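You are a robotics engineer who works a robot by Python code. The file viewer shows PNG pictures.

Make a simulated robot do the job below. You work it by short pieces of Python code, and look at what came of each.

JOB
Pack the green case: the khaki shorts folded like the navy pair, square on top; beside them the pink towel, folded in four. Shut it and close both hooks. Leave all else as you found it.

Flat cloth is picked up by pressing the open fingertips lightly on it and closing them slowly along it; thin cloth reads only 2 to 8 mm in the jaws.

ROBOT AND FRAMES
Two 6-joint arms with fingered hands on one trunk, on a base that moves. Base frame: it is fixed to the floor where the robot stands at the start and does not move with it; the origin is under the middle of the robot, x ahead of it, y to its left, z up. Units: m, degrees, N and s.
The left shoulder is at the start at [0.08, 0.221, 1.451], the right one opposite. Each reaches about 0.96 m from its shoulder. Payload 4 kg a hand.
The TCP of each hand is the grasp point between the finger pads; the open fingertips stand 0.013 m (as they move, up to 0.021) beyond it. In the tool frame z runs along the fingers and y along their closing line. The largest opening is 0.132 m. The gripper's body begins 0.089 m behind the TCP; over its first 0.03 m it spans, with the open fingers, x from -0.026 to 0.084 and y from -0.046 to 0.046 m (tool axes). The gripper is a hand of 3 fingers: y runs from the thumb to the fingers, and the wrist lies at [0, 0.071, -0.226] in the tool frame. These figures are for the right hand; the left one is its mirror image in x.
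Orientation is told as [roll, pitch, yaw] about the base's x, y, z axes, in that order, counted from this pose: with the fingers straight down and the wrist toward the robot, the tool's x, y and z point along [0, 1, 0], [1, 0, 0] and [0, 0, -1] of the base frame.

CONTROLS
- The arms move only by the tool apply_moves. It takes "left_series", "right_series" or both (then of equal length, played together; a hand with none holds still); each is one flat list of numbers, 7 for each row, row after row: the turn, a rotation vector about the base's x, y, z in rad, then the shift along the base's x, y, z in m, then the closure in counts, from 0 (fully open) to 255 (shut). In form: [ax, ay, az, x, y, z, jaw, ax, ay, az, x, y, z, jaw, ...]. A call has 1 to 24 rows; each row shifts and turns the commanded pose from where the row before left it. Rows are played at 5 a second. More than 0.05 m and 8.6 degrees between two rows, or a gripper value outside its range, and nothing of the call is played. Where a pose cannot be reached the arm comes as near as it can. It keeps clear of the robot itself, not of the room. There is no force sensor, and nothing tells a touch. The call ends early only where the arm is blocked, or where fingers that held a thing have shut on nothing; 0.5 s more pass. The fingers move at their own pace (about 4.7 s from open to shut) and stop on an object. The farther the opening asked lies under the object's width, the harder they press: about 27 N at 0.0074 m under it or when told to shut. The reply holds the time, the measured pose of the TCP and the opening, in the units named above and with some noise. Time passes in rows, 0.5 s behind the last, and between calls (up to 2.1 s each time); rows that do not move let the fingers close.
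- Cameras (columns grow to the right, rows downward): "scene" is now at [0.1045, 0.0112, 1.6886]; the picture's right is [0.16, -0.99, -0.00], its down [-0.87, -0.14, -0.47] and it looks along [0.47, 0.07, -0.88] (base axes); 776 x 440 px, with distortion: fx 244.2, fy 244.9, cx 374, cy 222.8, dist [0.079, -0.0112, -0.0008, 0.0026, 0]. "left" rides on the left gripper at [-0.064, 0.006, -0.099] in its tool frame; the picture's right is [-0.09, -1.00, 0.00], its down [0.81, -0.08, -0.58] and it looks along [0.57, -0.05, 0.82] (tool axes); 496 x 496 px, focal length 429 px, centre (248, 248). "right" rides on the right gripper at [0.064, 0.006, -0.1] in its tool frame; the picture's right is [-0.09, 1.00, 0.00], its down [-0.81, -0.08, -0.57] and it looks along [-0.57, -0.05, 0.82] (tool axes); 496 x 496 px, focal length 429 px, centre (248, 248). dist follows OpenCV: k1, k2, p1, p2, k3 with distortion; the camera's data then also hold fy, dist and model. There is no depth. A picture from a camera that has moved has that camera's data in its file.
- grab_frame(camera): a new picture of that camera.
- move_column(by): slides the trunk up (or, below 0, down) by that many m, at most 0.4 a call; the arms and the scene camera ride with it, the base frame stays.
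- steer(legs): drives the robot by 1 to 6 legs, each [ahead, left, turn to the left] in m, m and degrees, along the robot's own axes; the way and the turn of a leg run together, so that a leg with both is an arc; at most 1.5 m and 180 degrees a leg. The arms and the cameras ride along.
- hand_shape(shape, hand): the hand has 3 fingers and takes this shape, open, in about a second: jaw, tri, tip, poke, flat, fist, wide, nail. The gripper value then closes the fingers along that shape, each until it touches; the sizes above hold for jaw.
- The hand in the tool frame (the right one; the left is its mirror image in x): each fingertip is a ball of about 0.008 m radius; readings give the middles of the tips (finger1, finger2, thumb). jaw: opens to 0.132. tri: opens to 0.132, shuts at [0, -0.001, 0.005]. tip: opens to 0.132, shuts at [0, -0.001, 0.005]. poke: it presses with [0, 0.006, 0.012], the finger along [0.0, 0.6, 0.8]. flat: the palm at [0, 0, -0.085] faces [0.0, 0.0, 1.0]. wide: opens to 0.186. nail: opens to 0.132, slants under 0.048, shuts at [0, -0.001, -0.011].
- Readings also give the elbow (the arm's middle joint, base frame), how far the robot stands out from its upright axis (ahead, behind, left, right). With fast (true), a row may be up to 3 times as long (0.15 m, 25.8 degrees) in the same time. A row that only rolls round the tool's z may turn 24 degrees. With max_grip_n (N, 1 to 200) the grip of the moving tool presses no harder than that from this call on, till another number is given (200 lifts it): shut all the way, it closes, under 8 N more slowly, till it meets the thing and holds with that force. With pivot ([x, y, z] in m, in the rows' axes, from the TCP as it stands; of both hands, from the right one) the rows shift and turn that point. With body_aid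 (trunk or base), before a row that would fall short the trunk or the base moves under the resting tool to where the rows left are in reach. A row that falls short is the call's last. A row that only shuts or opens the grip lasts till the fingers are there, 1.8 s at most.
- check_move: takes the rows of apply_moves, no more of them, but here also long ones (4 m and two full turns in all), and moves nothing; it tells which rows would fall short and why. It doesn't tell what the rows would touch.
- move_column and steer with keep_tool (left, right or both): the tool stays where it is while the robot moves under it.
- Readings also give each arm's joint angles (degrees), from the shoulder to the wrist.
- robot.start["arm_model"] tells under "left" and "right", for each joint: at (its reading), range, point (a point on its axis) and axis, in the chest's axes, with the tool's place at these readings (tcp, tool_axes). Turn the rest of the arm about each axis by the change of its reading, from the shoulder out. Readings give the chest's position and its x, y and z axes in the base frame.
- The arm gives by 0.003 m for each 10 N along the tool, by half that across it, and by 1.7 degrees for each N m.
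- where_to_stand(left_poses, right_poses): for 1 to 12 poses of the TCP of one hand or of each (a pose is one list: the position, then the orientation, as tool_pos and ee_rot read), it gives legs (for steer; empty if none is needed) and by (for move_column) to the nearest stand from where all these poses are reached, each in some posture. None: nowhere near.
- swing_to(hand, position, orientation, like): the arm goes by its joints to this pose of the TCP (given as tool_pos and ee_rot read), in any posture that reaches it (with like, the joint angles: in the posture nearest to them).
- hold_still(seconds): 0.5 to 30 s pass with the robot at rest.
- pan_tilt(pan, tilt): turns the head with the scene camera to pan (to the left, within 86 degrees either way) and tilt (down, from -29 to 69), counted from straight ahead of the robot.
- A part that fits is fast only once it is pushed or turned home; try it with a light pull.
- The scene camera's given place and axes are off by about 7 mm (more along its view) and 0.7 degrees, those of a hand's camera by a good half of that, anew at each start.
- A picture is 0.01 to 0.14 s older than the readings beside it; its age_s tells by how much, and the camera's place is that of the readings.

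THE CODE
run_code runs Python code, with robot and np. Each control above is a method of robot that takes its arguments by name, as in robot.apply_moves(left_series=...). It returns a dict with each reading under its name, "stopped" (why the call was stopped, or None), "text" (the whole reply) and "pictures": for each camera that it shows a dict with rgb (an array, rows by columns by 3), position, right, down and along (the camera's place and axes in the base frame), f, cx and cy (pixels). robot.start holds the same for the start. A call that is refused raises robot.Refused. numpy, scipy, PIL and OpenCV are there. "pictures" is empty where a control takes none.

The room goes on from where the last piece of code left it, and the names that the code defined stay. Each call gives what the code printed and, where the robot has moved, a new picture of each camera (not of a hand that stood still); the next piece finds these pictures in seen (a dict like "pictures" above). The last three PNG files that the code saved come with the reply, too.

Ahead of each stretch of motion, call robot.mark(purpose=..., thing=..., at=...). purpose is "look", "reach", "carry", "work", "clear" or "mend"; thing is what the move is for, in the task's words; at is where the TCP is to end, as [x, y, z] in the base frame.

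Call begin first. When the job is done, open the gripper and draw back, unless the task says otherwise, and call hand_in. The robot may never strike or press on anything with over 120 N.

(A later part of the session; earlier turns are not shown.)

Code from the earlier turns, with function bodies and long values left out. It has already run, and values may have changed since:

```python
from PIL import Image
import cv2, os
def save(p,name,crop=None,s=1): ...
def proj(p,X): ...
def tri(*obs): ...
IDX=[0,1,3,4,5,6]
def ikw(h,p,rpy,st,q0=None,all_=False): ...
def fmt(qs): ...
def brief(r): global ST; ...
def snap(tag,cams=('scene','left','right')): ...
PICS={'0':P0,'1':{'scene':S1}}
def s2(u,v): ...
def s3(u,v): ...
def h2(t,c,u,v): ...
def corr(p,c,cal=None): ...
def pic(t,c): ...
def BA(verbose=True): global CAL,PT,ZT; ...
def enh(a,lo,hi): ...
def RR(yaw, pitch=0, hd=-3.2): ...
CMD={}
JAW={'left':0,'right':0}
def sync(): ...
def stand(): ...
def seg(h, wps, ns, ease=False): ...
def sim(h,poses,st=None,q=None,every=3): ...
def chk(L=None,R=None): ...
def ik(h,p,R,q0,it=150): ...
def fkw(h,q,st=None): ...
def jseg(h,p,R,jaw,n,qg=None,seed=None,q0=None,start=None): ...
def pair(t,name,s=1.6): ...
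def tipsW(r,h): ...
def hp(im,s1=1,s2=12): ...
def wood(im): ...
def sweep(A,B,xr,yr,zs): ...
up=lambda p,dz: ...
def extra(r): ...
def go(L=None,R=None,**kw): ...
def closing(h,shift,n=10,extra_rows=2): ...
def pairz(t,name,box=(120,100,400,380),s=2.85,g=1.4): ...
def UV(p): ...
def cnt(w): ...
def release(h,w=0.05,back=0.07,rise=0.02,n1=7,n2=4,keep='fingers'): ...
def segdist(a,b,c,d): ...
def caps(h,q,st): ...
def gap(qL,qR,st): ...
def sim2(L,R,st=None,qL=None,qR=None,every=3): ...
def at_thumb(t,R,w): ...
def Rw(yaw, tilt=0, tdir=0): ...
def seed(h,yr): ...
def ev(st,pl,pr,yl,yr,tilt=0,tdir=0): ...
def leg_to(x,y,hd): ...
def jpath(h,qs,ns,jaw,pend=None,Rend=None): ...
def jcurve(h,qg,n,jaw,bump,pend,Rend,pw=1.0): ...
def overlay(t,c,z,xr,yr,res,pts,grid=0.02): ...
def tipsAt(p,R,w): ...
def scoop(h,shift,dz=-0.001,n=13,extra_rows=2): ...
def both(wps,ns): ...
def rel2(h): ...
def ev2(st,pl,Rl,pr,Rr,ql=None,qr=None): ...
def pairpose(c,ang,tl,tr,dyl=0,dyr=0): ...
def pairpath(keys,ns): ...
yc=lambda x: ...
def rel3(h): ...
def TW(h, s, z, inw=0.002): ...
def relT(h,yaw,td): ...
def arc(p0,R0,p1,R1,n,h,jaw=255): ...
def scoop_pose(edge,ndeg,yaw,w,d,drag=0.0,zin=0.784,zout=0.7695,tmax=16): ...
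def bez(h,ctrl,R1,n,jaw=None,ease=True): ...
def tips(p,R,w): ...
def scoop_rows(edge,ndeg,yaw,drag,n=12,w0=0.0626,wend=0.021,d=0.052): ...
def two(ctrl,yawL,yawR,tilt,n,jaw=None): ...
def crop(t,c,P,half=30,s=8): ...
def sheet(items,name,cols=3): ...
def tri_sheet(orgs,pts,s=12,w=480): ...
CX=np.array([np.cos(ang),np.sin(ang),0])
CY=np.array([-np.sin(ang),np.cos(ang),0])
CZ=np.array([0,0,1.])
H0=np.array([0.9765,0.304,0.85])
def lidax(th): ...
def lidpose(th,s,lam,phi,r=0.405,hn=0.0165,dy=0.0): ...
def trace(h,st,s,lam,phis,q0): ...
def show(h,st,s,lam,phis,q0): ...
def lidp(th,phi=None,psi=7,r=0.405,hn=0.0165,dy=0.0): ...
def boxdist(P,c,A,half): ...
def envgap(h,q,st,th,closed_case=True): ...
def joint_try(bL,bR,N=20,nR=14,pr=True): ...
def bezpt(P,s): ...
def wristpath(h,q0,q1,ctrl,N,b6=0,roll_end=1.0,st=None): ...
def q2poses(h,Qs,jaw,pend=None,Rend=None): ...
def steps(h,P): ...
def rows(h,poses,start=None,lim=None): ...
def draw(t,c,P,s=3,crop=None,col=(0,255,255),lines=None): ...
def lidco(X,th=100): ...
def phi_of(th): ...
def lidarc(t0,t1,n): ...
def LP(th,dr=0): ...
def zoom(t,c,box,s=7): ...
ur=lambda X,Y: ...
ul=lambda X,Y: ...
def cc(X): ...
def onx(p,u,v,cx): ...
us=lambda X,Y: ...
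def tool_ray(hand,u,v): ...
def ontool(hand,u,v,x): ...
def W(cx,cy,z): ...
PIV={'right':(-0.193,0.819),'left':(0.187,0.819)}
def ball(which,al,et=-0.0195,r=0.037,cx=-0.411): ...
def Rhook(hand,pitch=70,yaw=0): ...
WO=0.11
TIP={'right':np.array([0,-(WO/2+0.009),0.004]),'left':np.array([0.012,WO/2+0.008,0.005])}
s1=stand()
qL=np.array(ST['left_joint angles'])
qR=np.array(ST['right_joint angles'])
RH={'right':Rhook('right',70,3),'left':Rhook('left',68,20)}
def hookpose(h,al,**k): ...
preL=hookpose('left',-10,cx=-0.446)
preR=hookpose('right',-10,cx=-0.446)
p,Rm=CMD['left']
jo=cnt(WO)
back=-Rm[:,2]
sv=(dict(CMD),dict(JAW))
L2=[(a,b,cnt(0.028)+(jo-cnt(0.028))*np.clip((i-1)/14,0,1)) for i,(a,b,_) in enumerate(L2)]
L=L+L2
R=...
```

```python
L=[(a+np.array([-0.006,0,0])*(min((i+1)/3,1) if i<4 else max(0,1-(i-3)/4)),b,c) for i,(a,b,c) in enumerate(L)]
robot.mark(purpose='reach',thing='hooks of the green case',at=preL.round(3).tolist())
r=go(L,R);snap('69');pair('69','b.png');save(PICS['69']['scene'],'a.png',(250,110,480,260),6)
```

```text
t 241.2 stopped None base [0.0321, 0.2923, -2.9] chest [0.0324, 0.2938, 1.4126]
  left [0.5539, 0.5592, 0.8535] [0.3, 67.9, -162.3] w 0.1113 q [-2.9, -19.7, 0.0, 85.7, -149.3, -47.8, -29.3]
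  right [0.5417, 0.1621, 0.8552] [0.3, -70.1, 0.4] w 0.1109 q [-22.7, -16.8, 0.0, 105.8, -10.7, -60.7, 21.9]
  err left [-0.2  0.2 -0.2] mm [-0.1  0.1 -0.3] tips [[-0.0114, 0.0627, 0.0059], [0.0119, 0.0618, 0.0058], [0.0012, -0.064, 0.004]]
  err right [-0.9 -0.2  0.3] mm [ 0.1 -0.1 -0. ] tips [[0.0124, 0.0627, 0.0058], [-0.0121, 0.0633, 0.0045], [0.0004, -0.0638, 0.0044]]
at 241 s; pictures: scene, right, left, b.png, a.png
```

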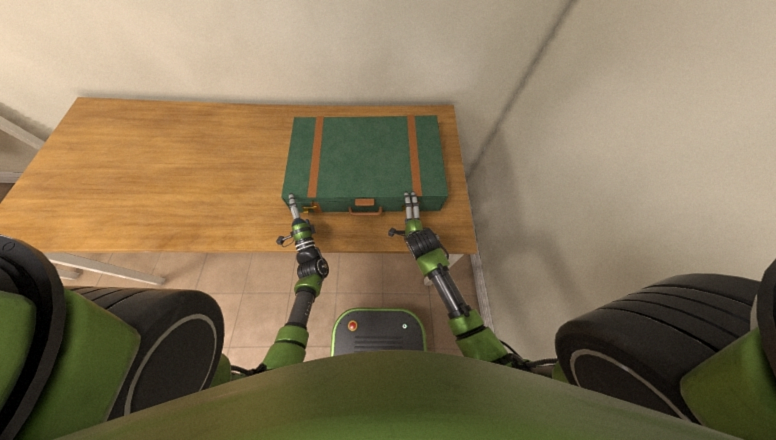

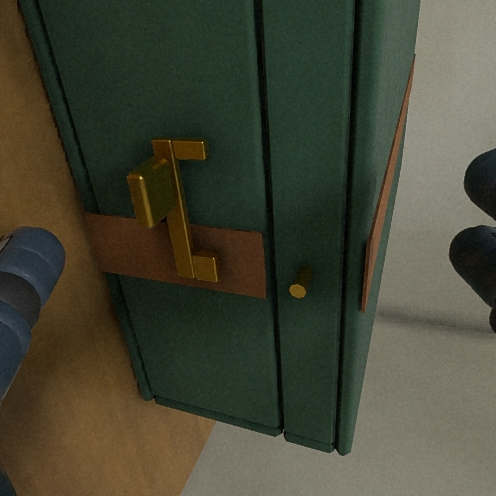

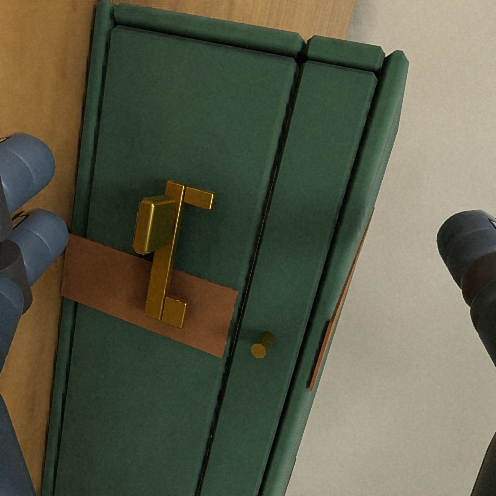

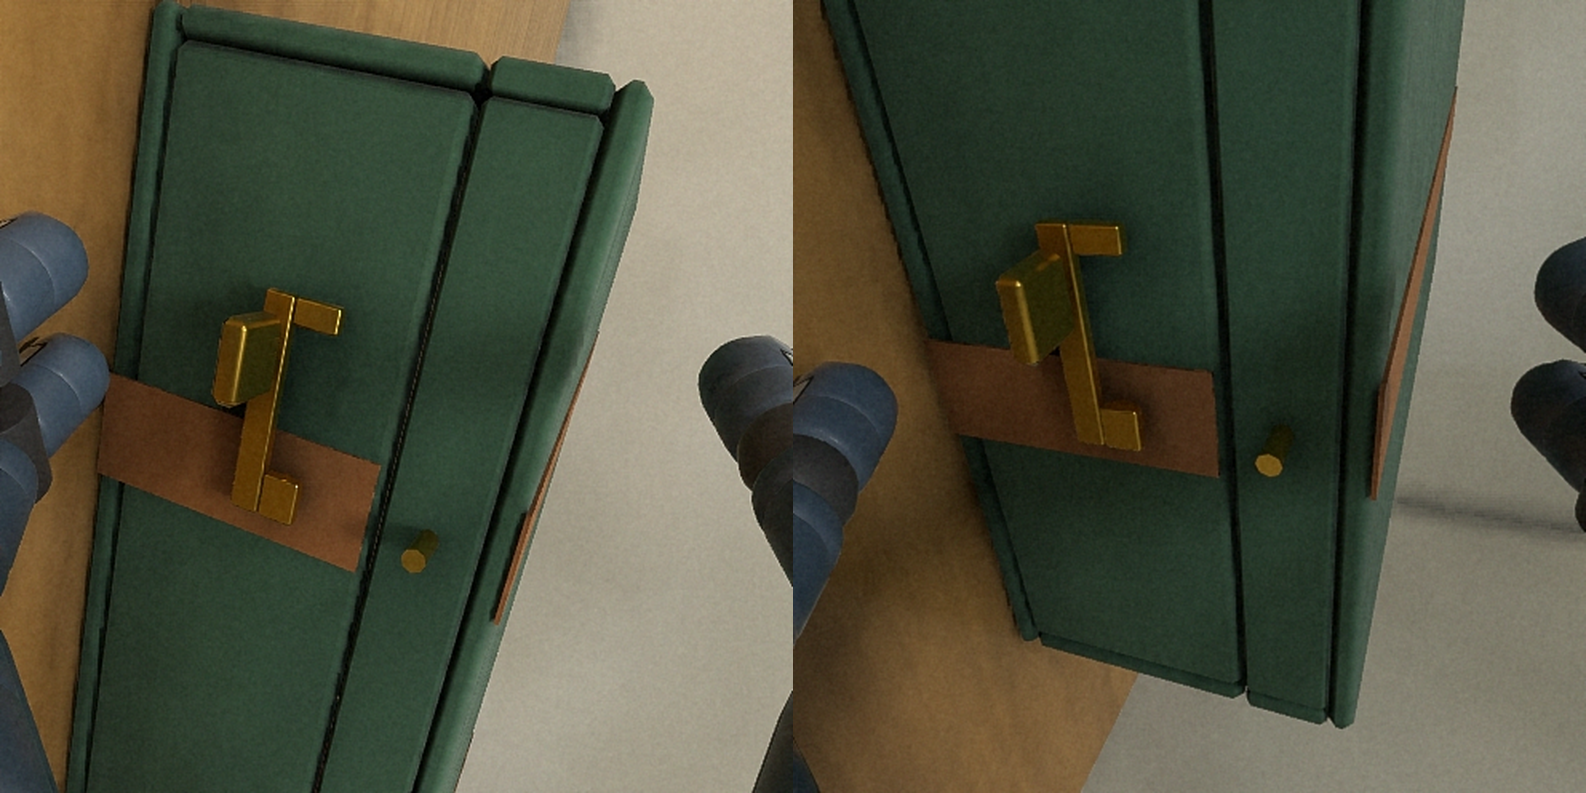

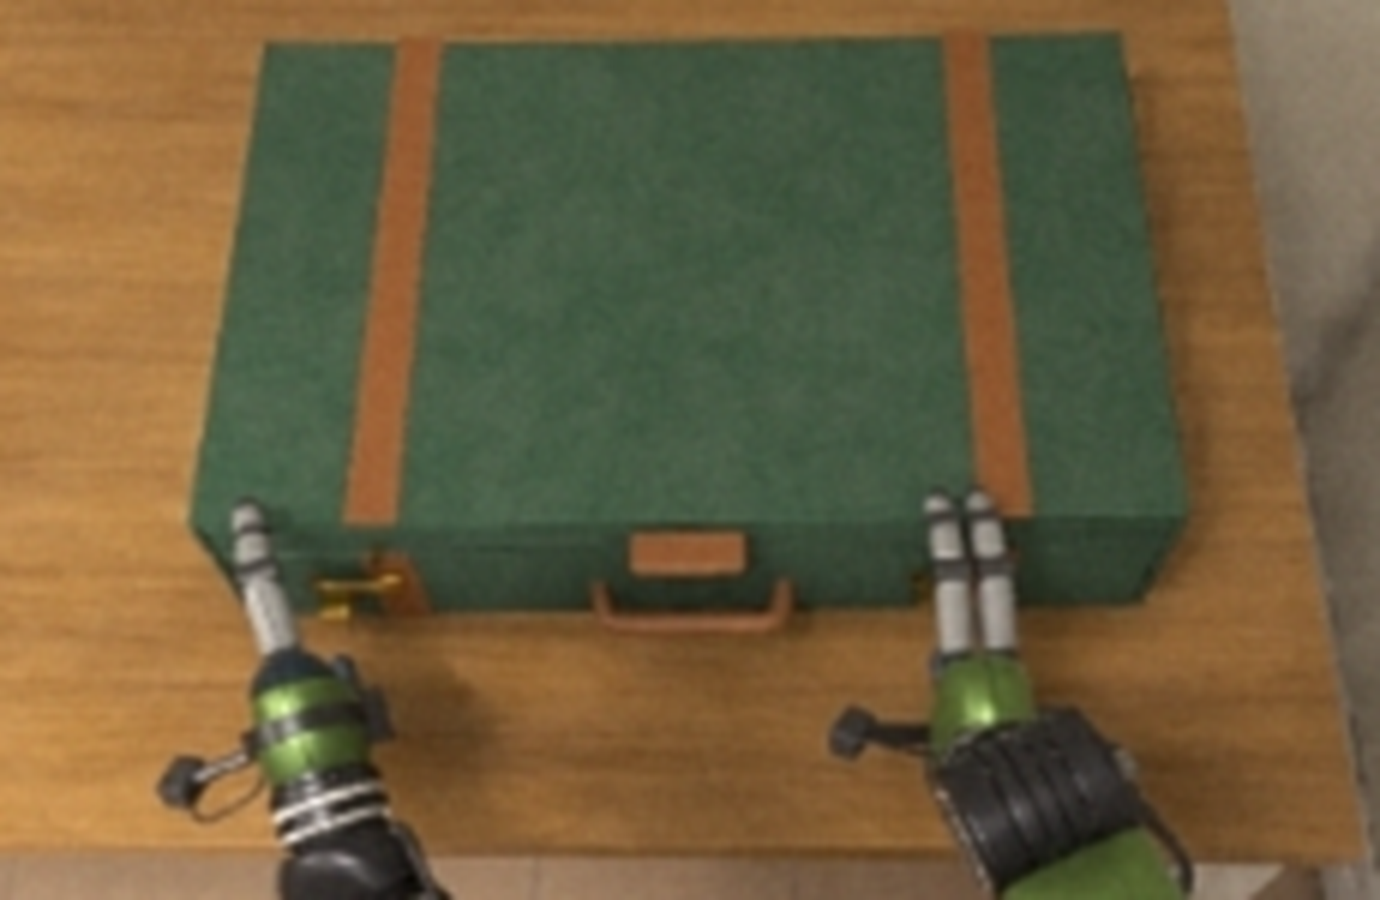

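```python
def wallview(t,c,cy0,cx=-0.400,res=0.00016,pts=()):
    p=pic(t,c);ys=np.arange(cy0+0.075,cy0-0.035,-res);zs=np.arange(0.895,0.78,-res)
    Z,Y=np.meshgrid(zs,ys,indexing='ij');P=np.array([H0[0],H0[1],0])+CX*cx+CY*Y.ravel()[:,None]+CZ*Z.ravel()[:,None]
    uv=proj(p,P).astype(np.float32);im=cv2.remap(p['rgb'],uv[:,0].reshape(Z.shape),uv[:,1].reshape(Z.shape),cv2.INTER_CUBIC)
    im=np.ascontiguousarray(np.clip(255*(im/255.)**0.7,0,255).astype(np.uint8));ov=im.copy()
    for z in np.arange(0.78,0.895,0.01):
        r_=int(round((zs[0]-z)/res));cv2.line(ov,(0,r_),(im.shape[1],r_),(0,255,255),1)
    for y in np.arange(np.ceil(ys[-1]*100)/100,ys[0],0.01):
        c_=int(round((ys[0]-y)/res));cv2.line(ov,(c_,0),(c_,im.shape[0]),(0,255,255),1)
    im=cv2.addWeighted(ov,0.25,im,0.75,0)
    for z in np.arange(0.78,0.895,0.01): cv2.putText(im,'%.2f'%z,(2,int((zs[0]-z)/res)+4),0,0.4,(255,255,255),1)
    for y in np.arange(np.ceil(ys[-1]*100)/100,ys[0],0.01): cv2.putText(im,'%.2f'%y,(int((ys[0]-y)/res)-16,12),0,0.4,(255,255,255),1)
    return im
Image.fromarray(np.hstack([wallview('69','left',0.187),wallview('69','right',-0.193)])).save('a.png')
Image.fromarray(np.hstack([wallview('69','left',0.187,-0.418),wallview('69','right',-0.193,-0.418)])).save('b.png')
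pr9,pr8,pl9=pic('69','right'),pic('68','right'),pic('69','left')
print('right tooth tip',cc(tri((pr9,(1119-793.6)/1.6-0.2,227/1.6-0.2),(pr8,333/7-0.5,15+113/7-0.5))[0]))
print('right tab outer top corner',cc(tri((pr9,(1016-793.6)/1.6-0.2,283/1.6-0.2),(pr8,12/7-0.5,15+273/7-0.5))[0]))
print('right pin',cc(tri((pr9,(1269-793.6)/1.6-0.2,464/1.6-0.2),(pr8,848/7-0.5,15+943/7-0.5))[0]))
```

```text
right tooth tip [-0.402 -0.142  0.829]
right tab outer top corner [-0.418 -0.148  0.814]
right pin [-0.405 -0.192  0.86 ]
at 241 s; pictures: a.png, b.png
```

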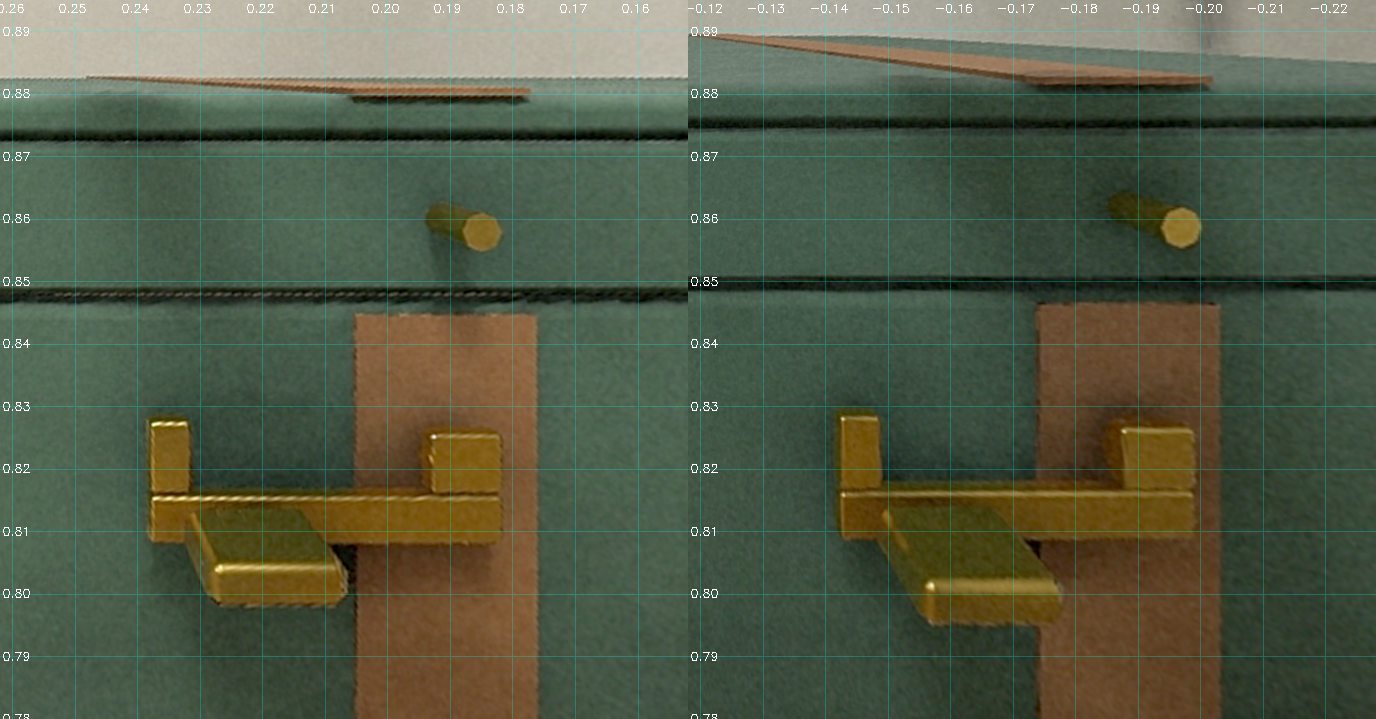

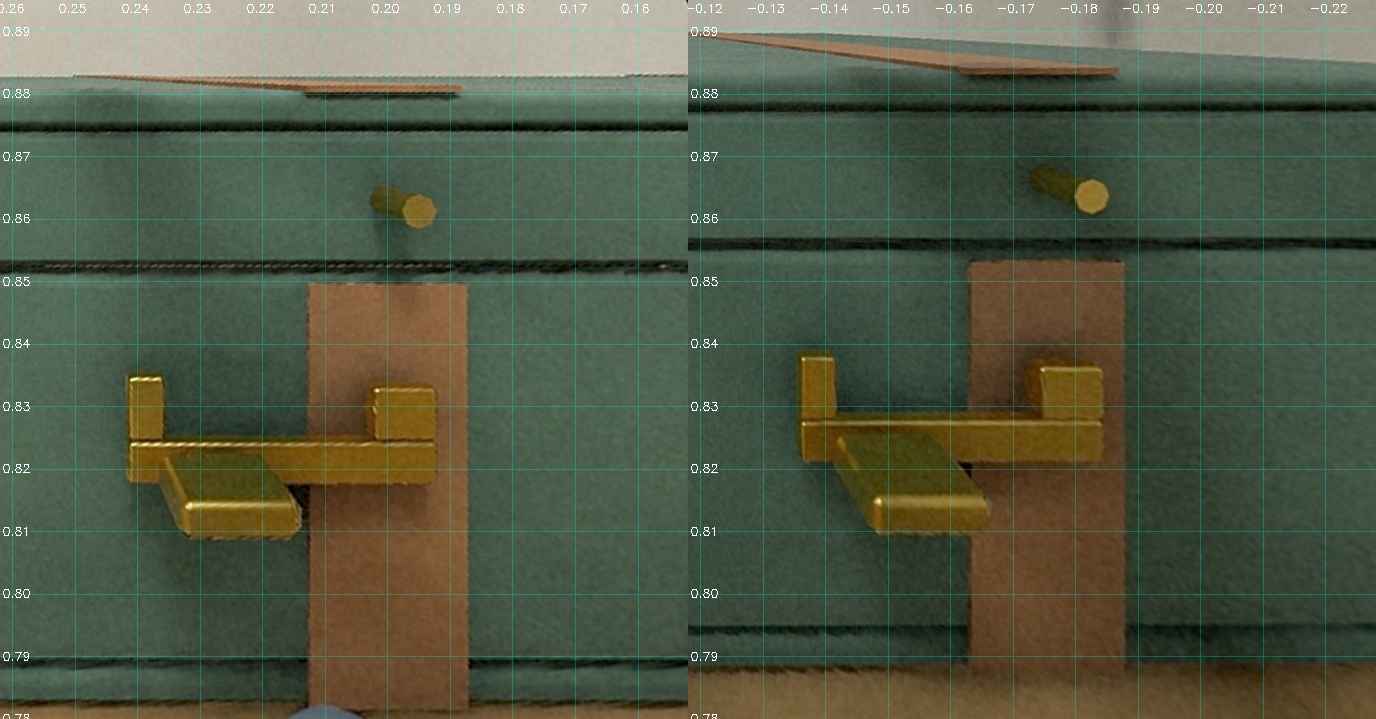

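```python
PIV={'right':(-0.1935,0.8208),'left':(0.1875,0.8203)}
def hookrows(h,a0,a1,n,**k):
    out=[]
    for i in range(1,n+1):
        s=i/n;s=0.5*s+0.25*(1-np.cos(np.pi*s));out.append((hookpose(h,a0+(a1-a0)*s,et=-0.020,r=0.036,**k),RH[h],JAW[h]))
    return out
S={}
for h,a1 in (('left',76),('right',79)):
    S[h]=seg(h,[(hookpose(h,-11,et=-0.020,r=0.036,cx=-0.418),None,None),(hookpose(h,-9,et=-0.020,r=0.036,cx=-0.4115),None,None)],[3,1])+hookrows(h,-9,a1,12,cx=-0.411)
sim2(S['left'],S['right'],every=5)
robot.mark(purpose='work',thing='hooks of the green case',at=S['left'][-1][0].round(3).tolist())
r=go(S['left'],S['right']);snap('70');pair('70','b.png')
Image.fromarray(np.hstack([wallview('70','left',0.187),wallview('70','right',-0.193)])).save('a.png')
```

```text
0 L [  -3  -19   86 -149  -47  -30]  R [-22 -16 106 -11 -61  21]  0.194 ('wrist', 'cam')
5 L [  -2  -16   85 -149  -45  -30]  R [-21 -12 104 -10 -63  20]  0.194 ('wrist', 'cam')
10 L [  -1  -18   92 -148  -40  -33]  R [-22 -12 109 -10 -68  19]  0.195 ('wrist', 'cam')
15 L [  -3  -19   96 -142  -39  -39]  R [-19 -13 113  -8 -71  16]  0.198 ('wrist', 'cam')
worst gap (np.float64(0.194), 'wrist', 'cam', 0)
t 244.8 stopped None base [0.0321, 0.2923, -2.9] chest [0.0327, 0.294, 1.4126]
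  left [0.5883, 0.5543, 0.9098] [0.0, 67.9, -162.5] w 0.1106 q [-3.2, -18.5, 0.0, 95.3, -142.6, -39.0, -38.5]
  right [0.577, 0.154, 0.9138] [0.5, -70.1, 0.3] w 0.1088 q [-19.0, -12.4, 0.0, 111.9, -7.9, -70.4, 15.9]
  err left [-0.6  1.2 -0.9] mm [-0.   0.1 -0.2] tips [[-0.0114, 0.0627, 0.0059], [0.0116, 0.0621, 0.0053], [0.0012, -0.064, 0.004]]
  err right [-0.3  0.1 -0. ] mm [ 0.2 -0.1  0.1] tips [[0.0124, 0.0627, 0.0058], [-0.0121, 0.0633, 0.0045], [0.0004, -0.0638, 0.0044]]
at 245 s; pictures: scene, right, left, b.png, a.png
```

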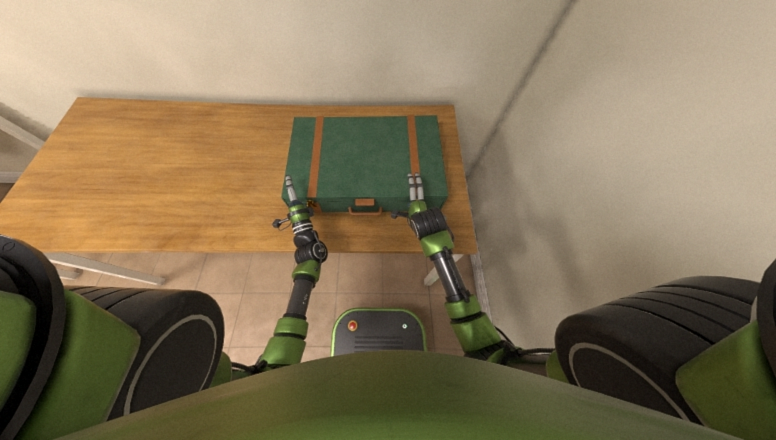

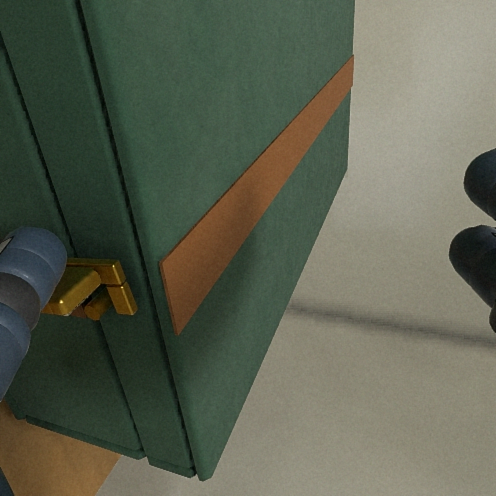

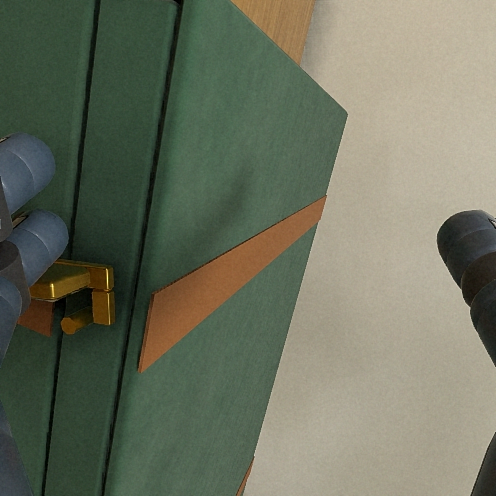

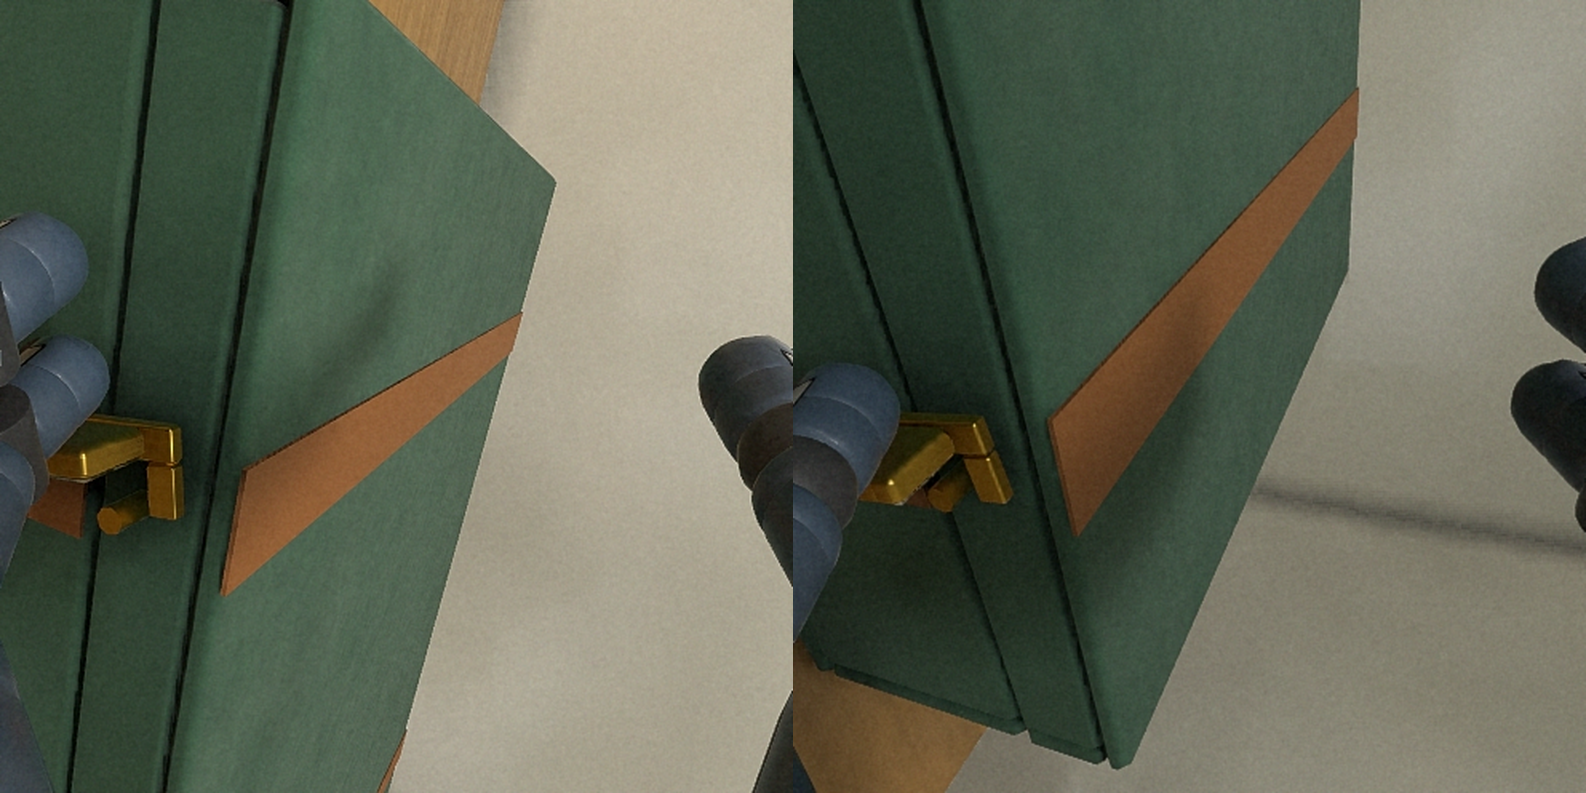

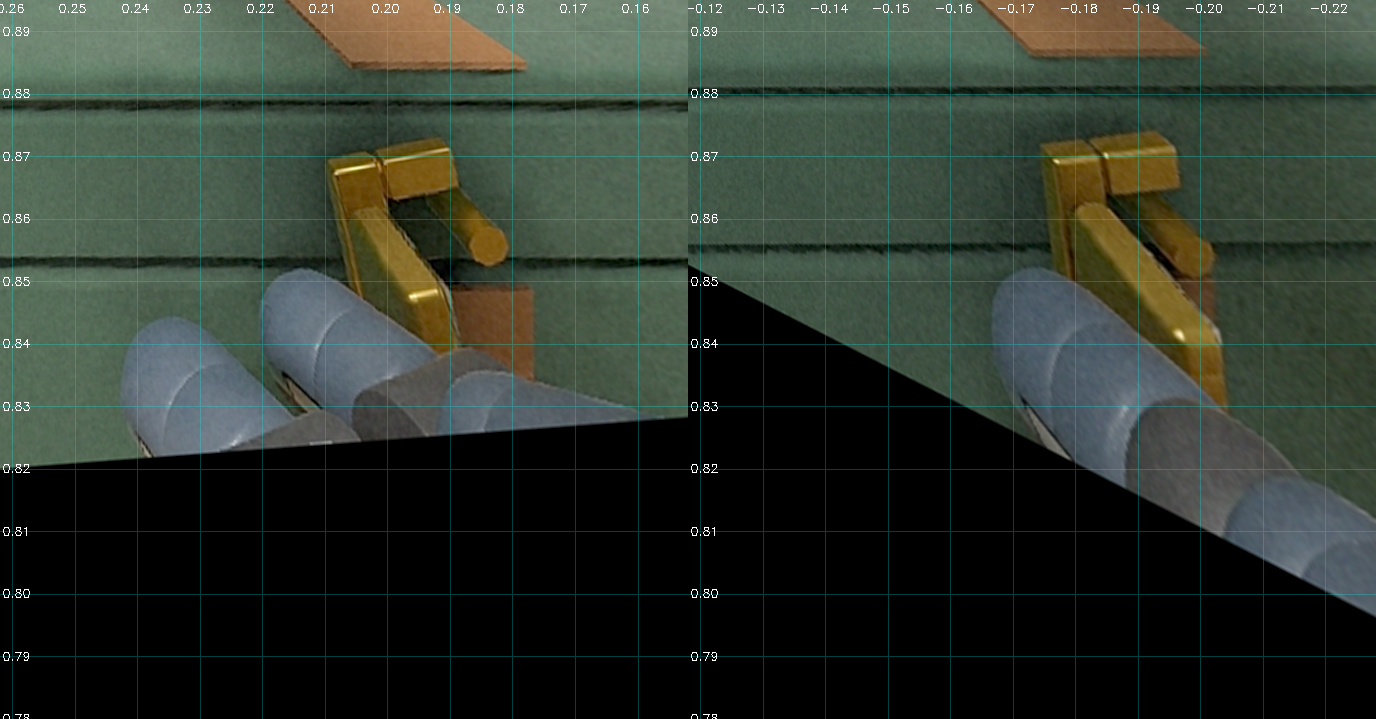

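```python
L=hookrows('left',76,89,4,cx=-0.411);R=hookrows('right',79,89.5,4,cx=-0.411)
robot.mark(purpose='work',thing='hooks of the green case',at=L[-1][0].round(3).tolist())
r=go(L,R);snap('71');pair('71','b.png')
Image.fromarray(np.hstack([wallview('71','left',0.187),wallview('71','right',-0.193)])).save('a.png')
```

```text
t 246.6 stopped None base [0.0321, 0.2924, -2.9] chest [0.0328, 0.2948, 1.4126]
  left [0.5881, 0.5464, 0.9153] [-0.1, 67.9, -162.7] w 0.1109 q [-5.2, -18.7, 0.0, 96.3, -139.7, -39.5, -41.8]
  right [0.5769, 0.1486, 0.9185] [1.5, -70.1, -0.8] w 0.1109 q [-17.8, -12.7, 0.0, 112.9, -7.0, -70.9, 14.9]
  err left [-0.5  0.8 -0.9] mm [ 0.   0.1 -0.3] tips [[-0.0114, 0.0627, 0.0059], [0.0122, 0.0624, 0.0051], [0.0012, -0.064, 0.004]]
  err right [-0.1  0.9  0.4] mm [ 0.5 -0.1 -0.1] tips [[0.0124, 0.0627, 0.0058], [-0.0121, 0.0633, 0.0045], [0.0004, -0.0638, 0.0044]]
at 247 s; pictures: scene, right, left, b.png, a.png
```

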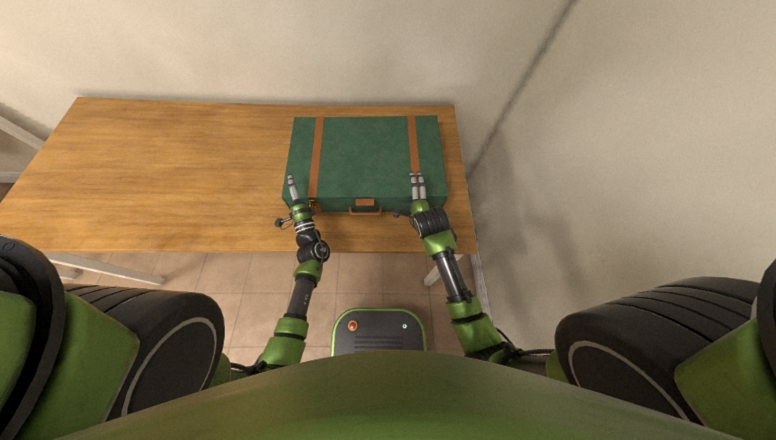

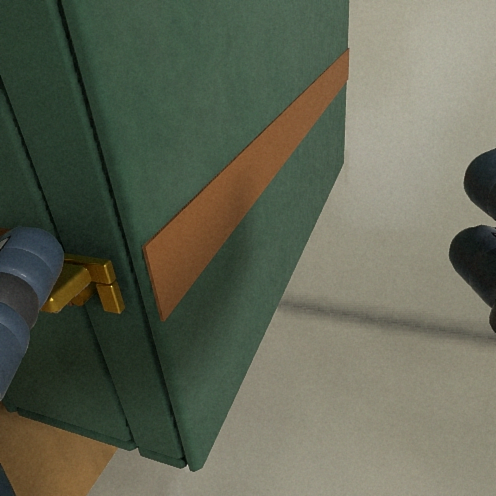

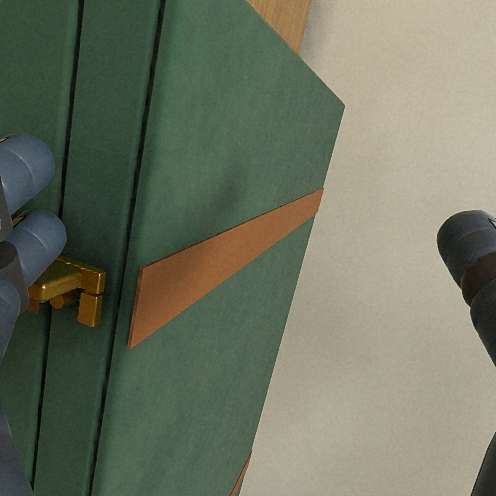

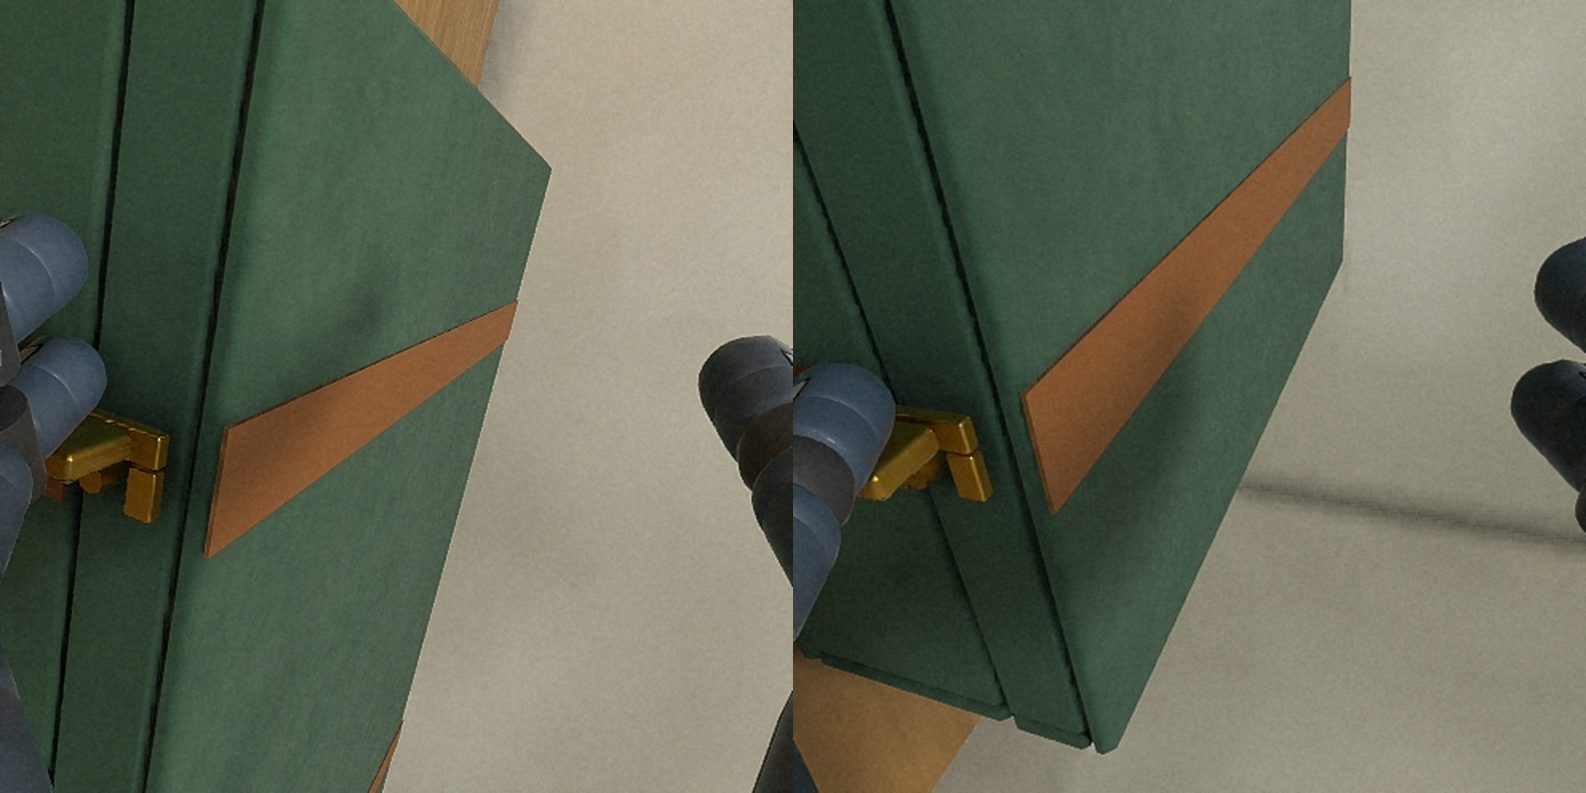

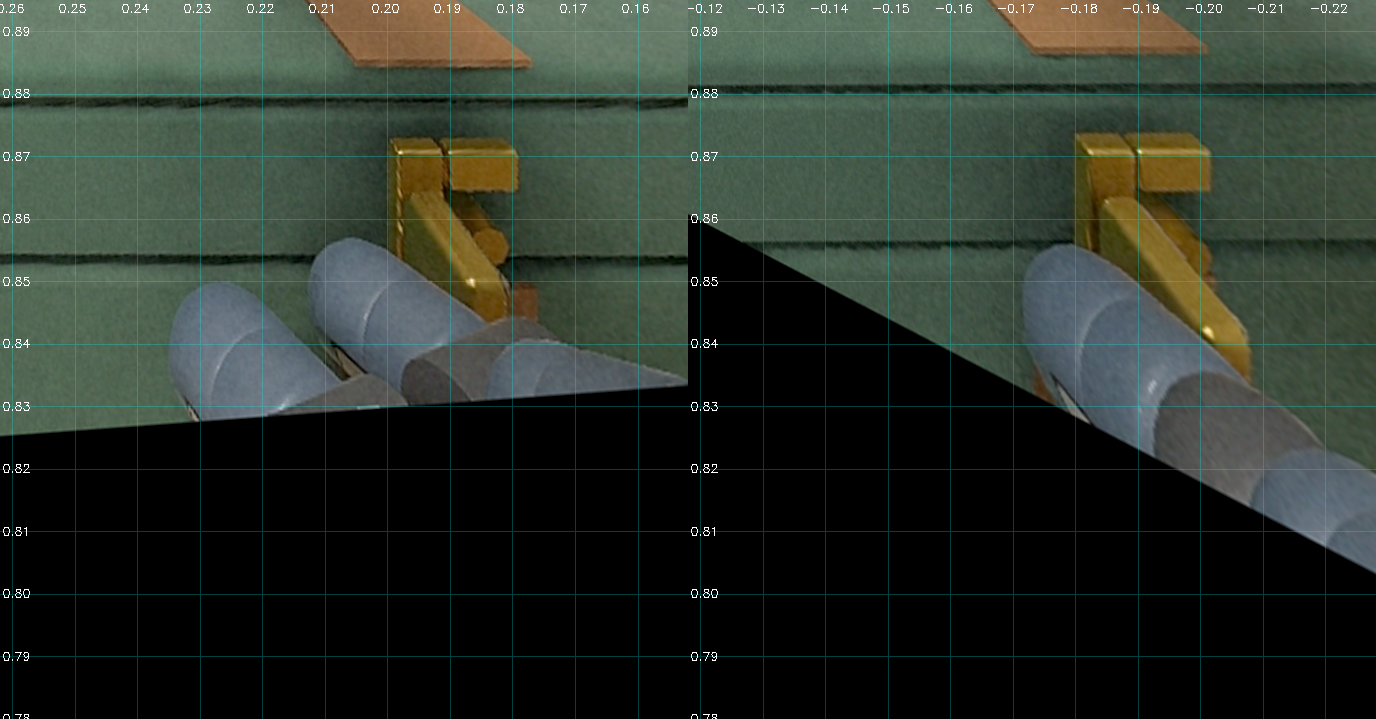

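```python
S={}
for h in ('left','right'):
    p,Rm=CMD[h];sv=(dict(CMD),dict(JAW))
    a=seg(h,[(p+CY*0.004-CX*0.008,None,None)],[1]);CMD[h]=a[-1][:2]
    b=bez(h,[p+CY*0.006-CX*0.07,p+CY*0.008-CX*0.125+[0,0,0.015]],Rm,8,0)
    CMD.update(sv[0]);S[h]=a+b
sim2(S['left'],S['right'],every=4)
robot.mark(purpose='clear',thing='hooks of the green case',at=S['left'][-1][0].round(3).tolist())
r=go(S['left'],S['right']);snap('72');pair('72','b.png')
Image.fromarray(np.hstack([wallview('72','left',0.187),wallview('72','right',-0.193)])).save('a.png')
save(PICS['72']['scene'],'c.png',(250,100,480,260),6)
```

```text
0 L [  -5  -20   98 -140  -39  -41]  R [-19 -14 114  -8 -72  16]  0.197 ('wrist', 'cam')
4 L [  -6  -29  104 -141  -42  -40]  R [-25 -23 122 -11 -71  22]  0.196 ('wrist', 'cam')
8 L [  -8  -38  110 -141  -45  -40]  R [-32 -31 129 -15 -72  30]  0.196 ('wrist', 'cam')
worst gap (np.float64(0.196), 'wrist', 'cam', 3)
t 249.8 stopped None base [0.0321, 0.2923, -2.9] chest [0.0314, 0.2937, 1.4126]
  left [0.4635, 0.5597, 0.9306] [0.3, 68.0, -162.2] w 0.1309 q [-7.2, -37.2, 0.0, 109.3, -141.2, -45.1, -38.7]
  right [0.4516, 0.1604, 0.9334] [0.3, -70.1, 0.4] w 0.1316 q [-31.5, -30.5, 0.0, 127.9, -14.2, -70.8, 29.3]
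  err left [-0.5  1.  -0.6] mm [-0.1 -0.  -0.2] tips [[-0.0115, 0.074, 0.0047], [0.0125, 0.0742, 0.0052], [-0.0003, -0.0752, 0.004]]
  err right [-0.8 -0.3  0.3] mm [ 0.1 -0.1 -0. ] tips [[0.012, 0.0732, 0.0054], [-0.0122, 0.0735, 0.0045], [-0.0008, -0.0754, 0.0047]]
at 250 s; pictures: scene, right, left, b.png, a.png, c.png
```

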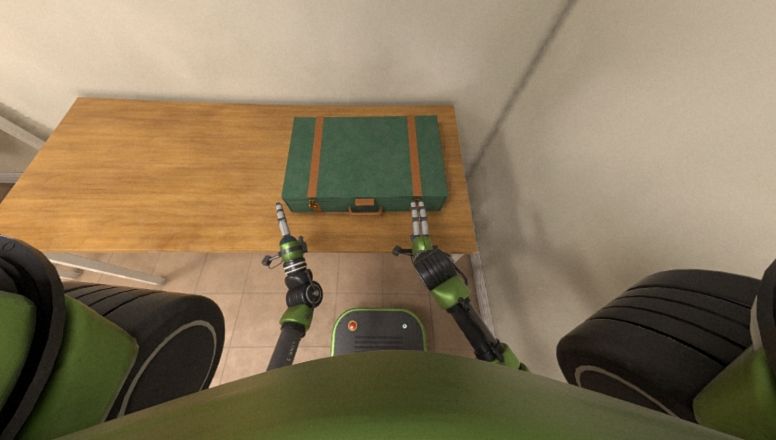

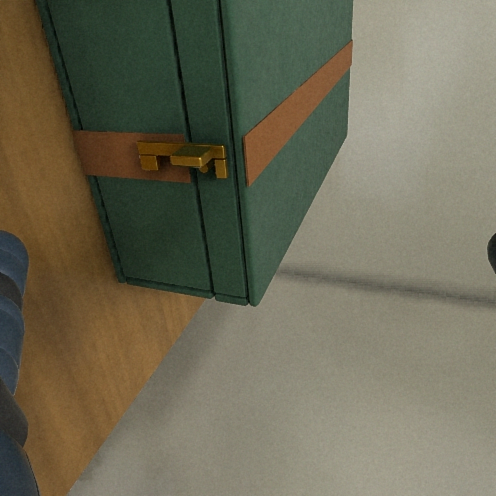

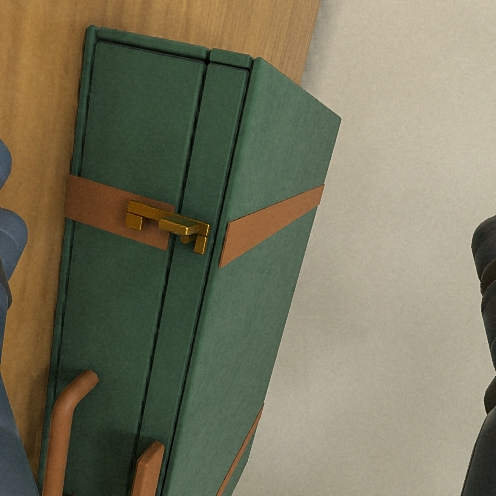

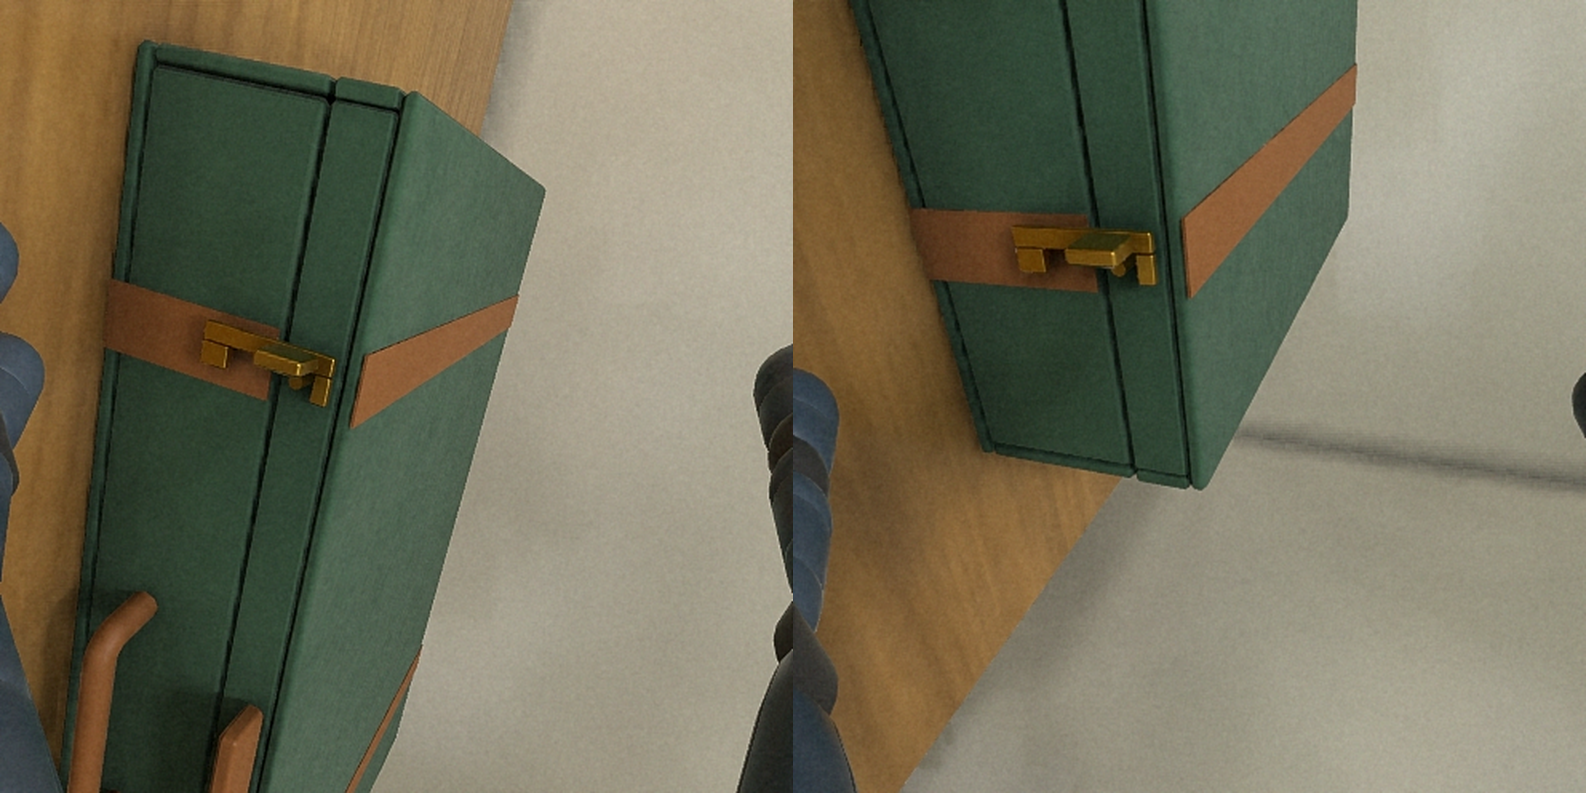

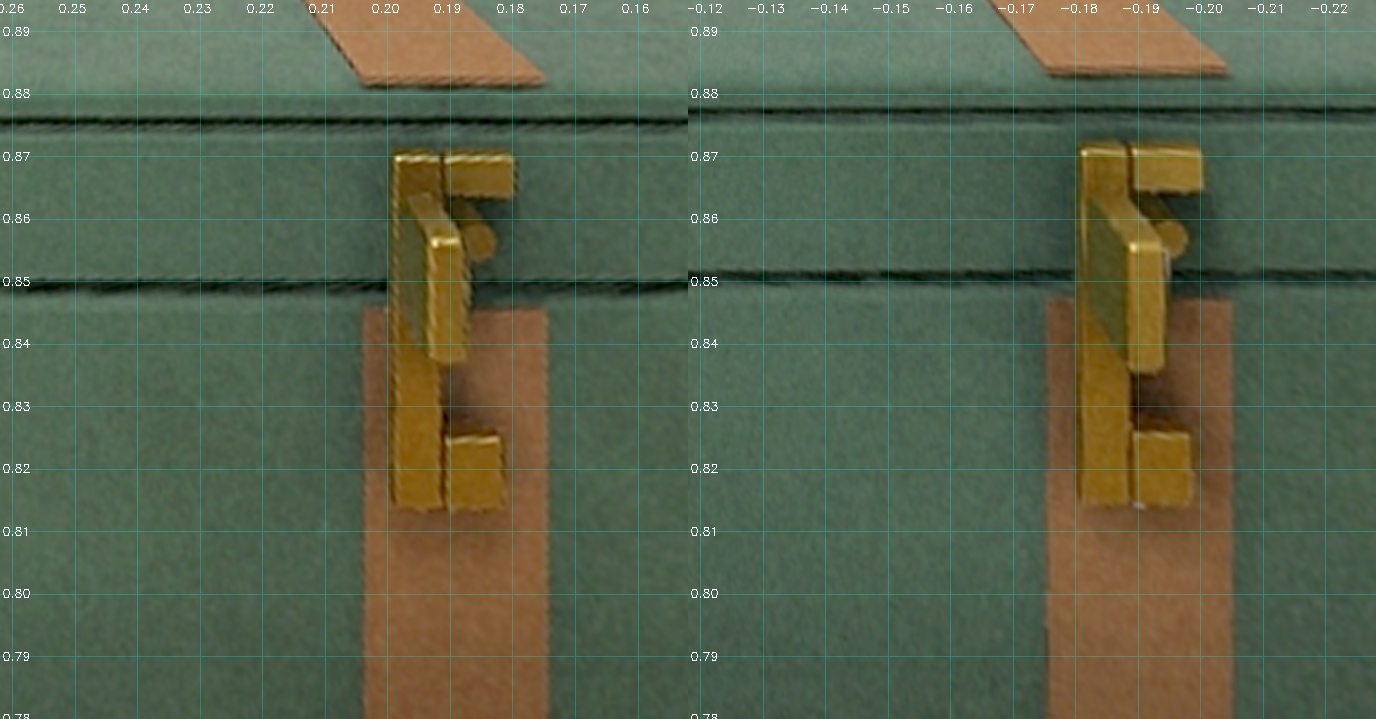

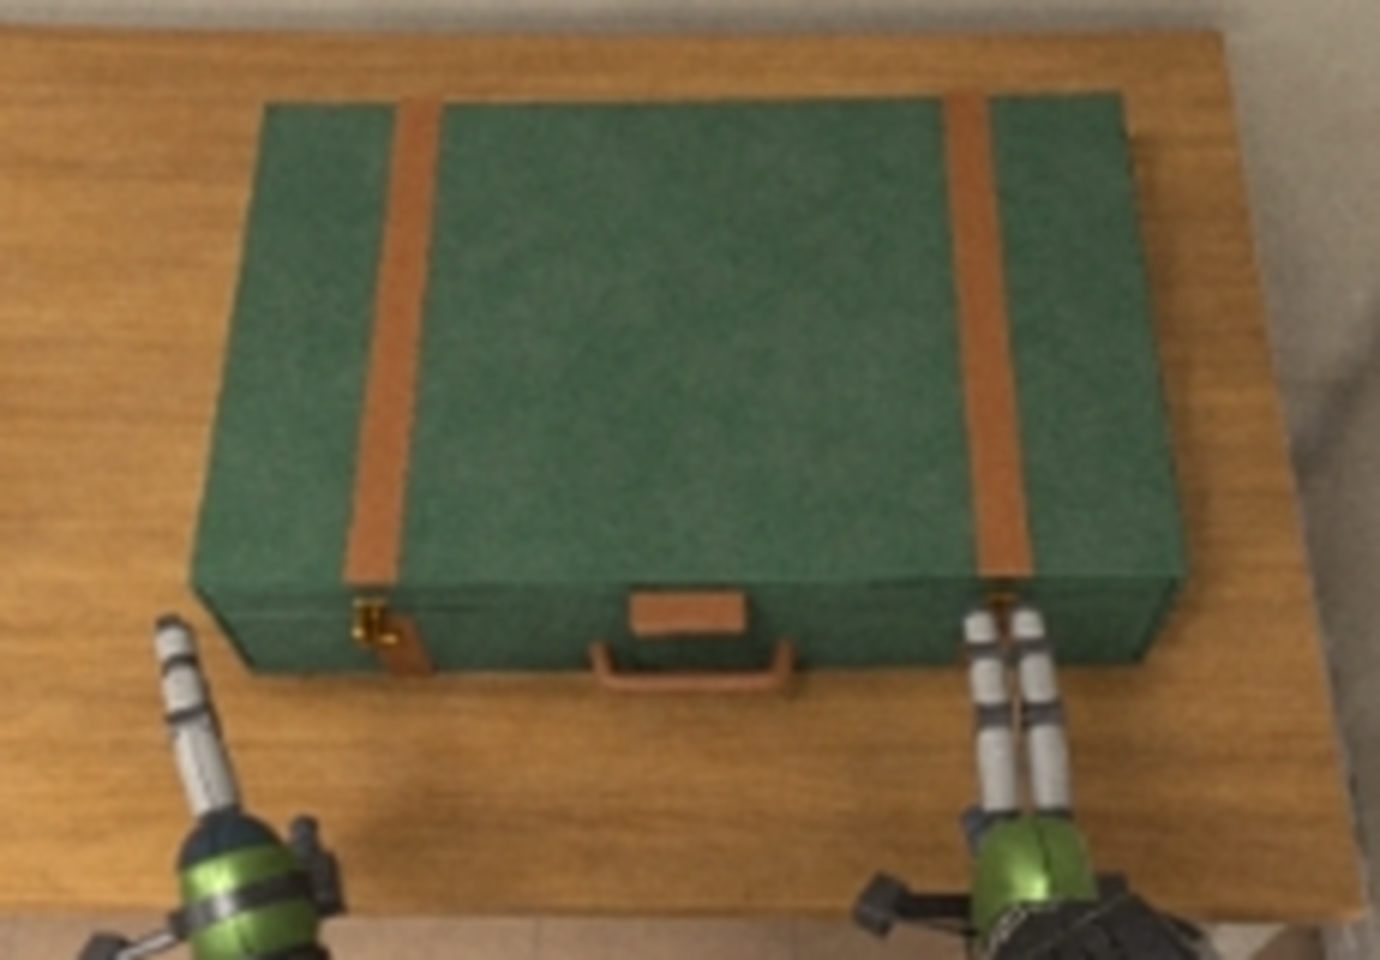

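Request:
hand_in()

```text
Handed in.
```

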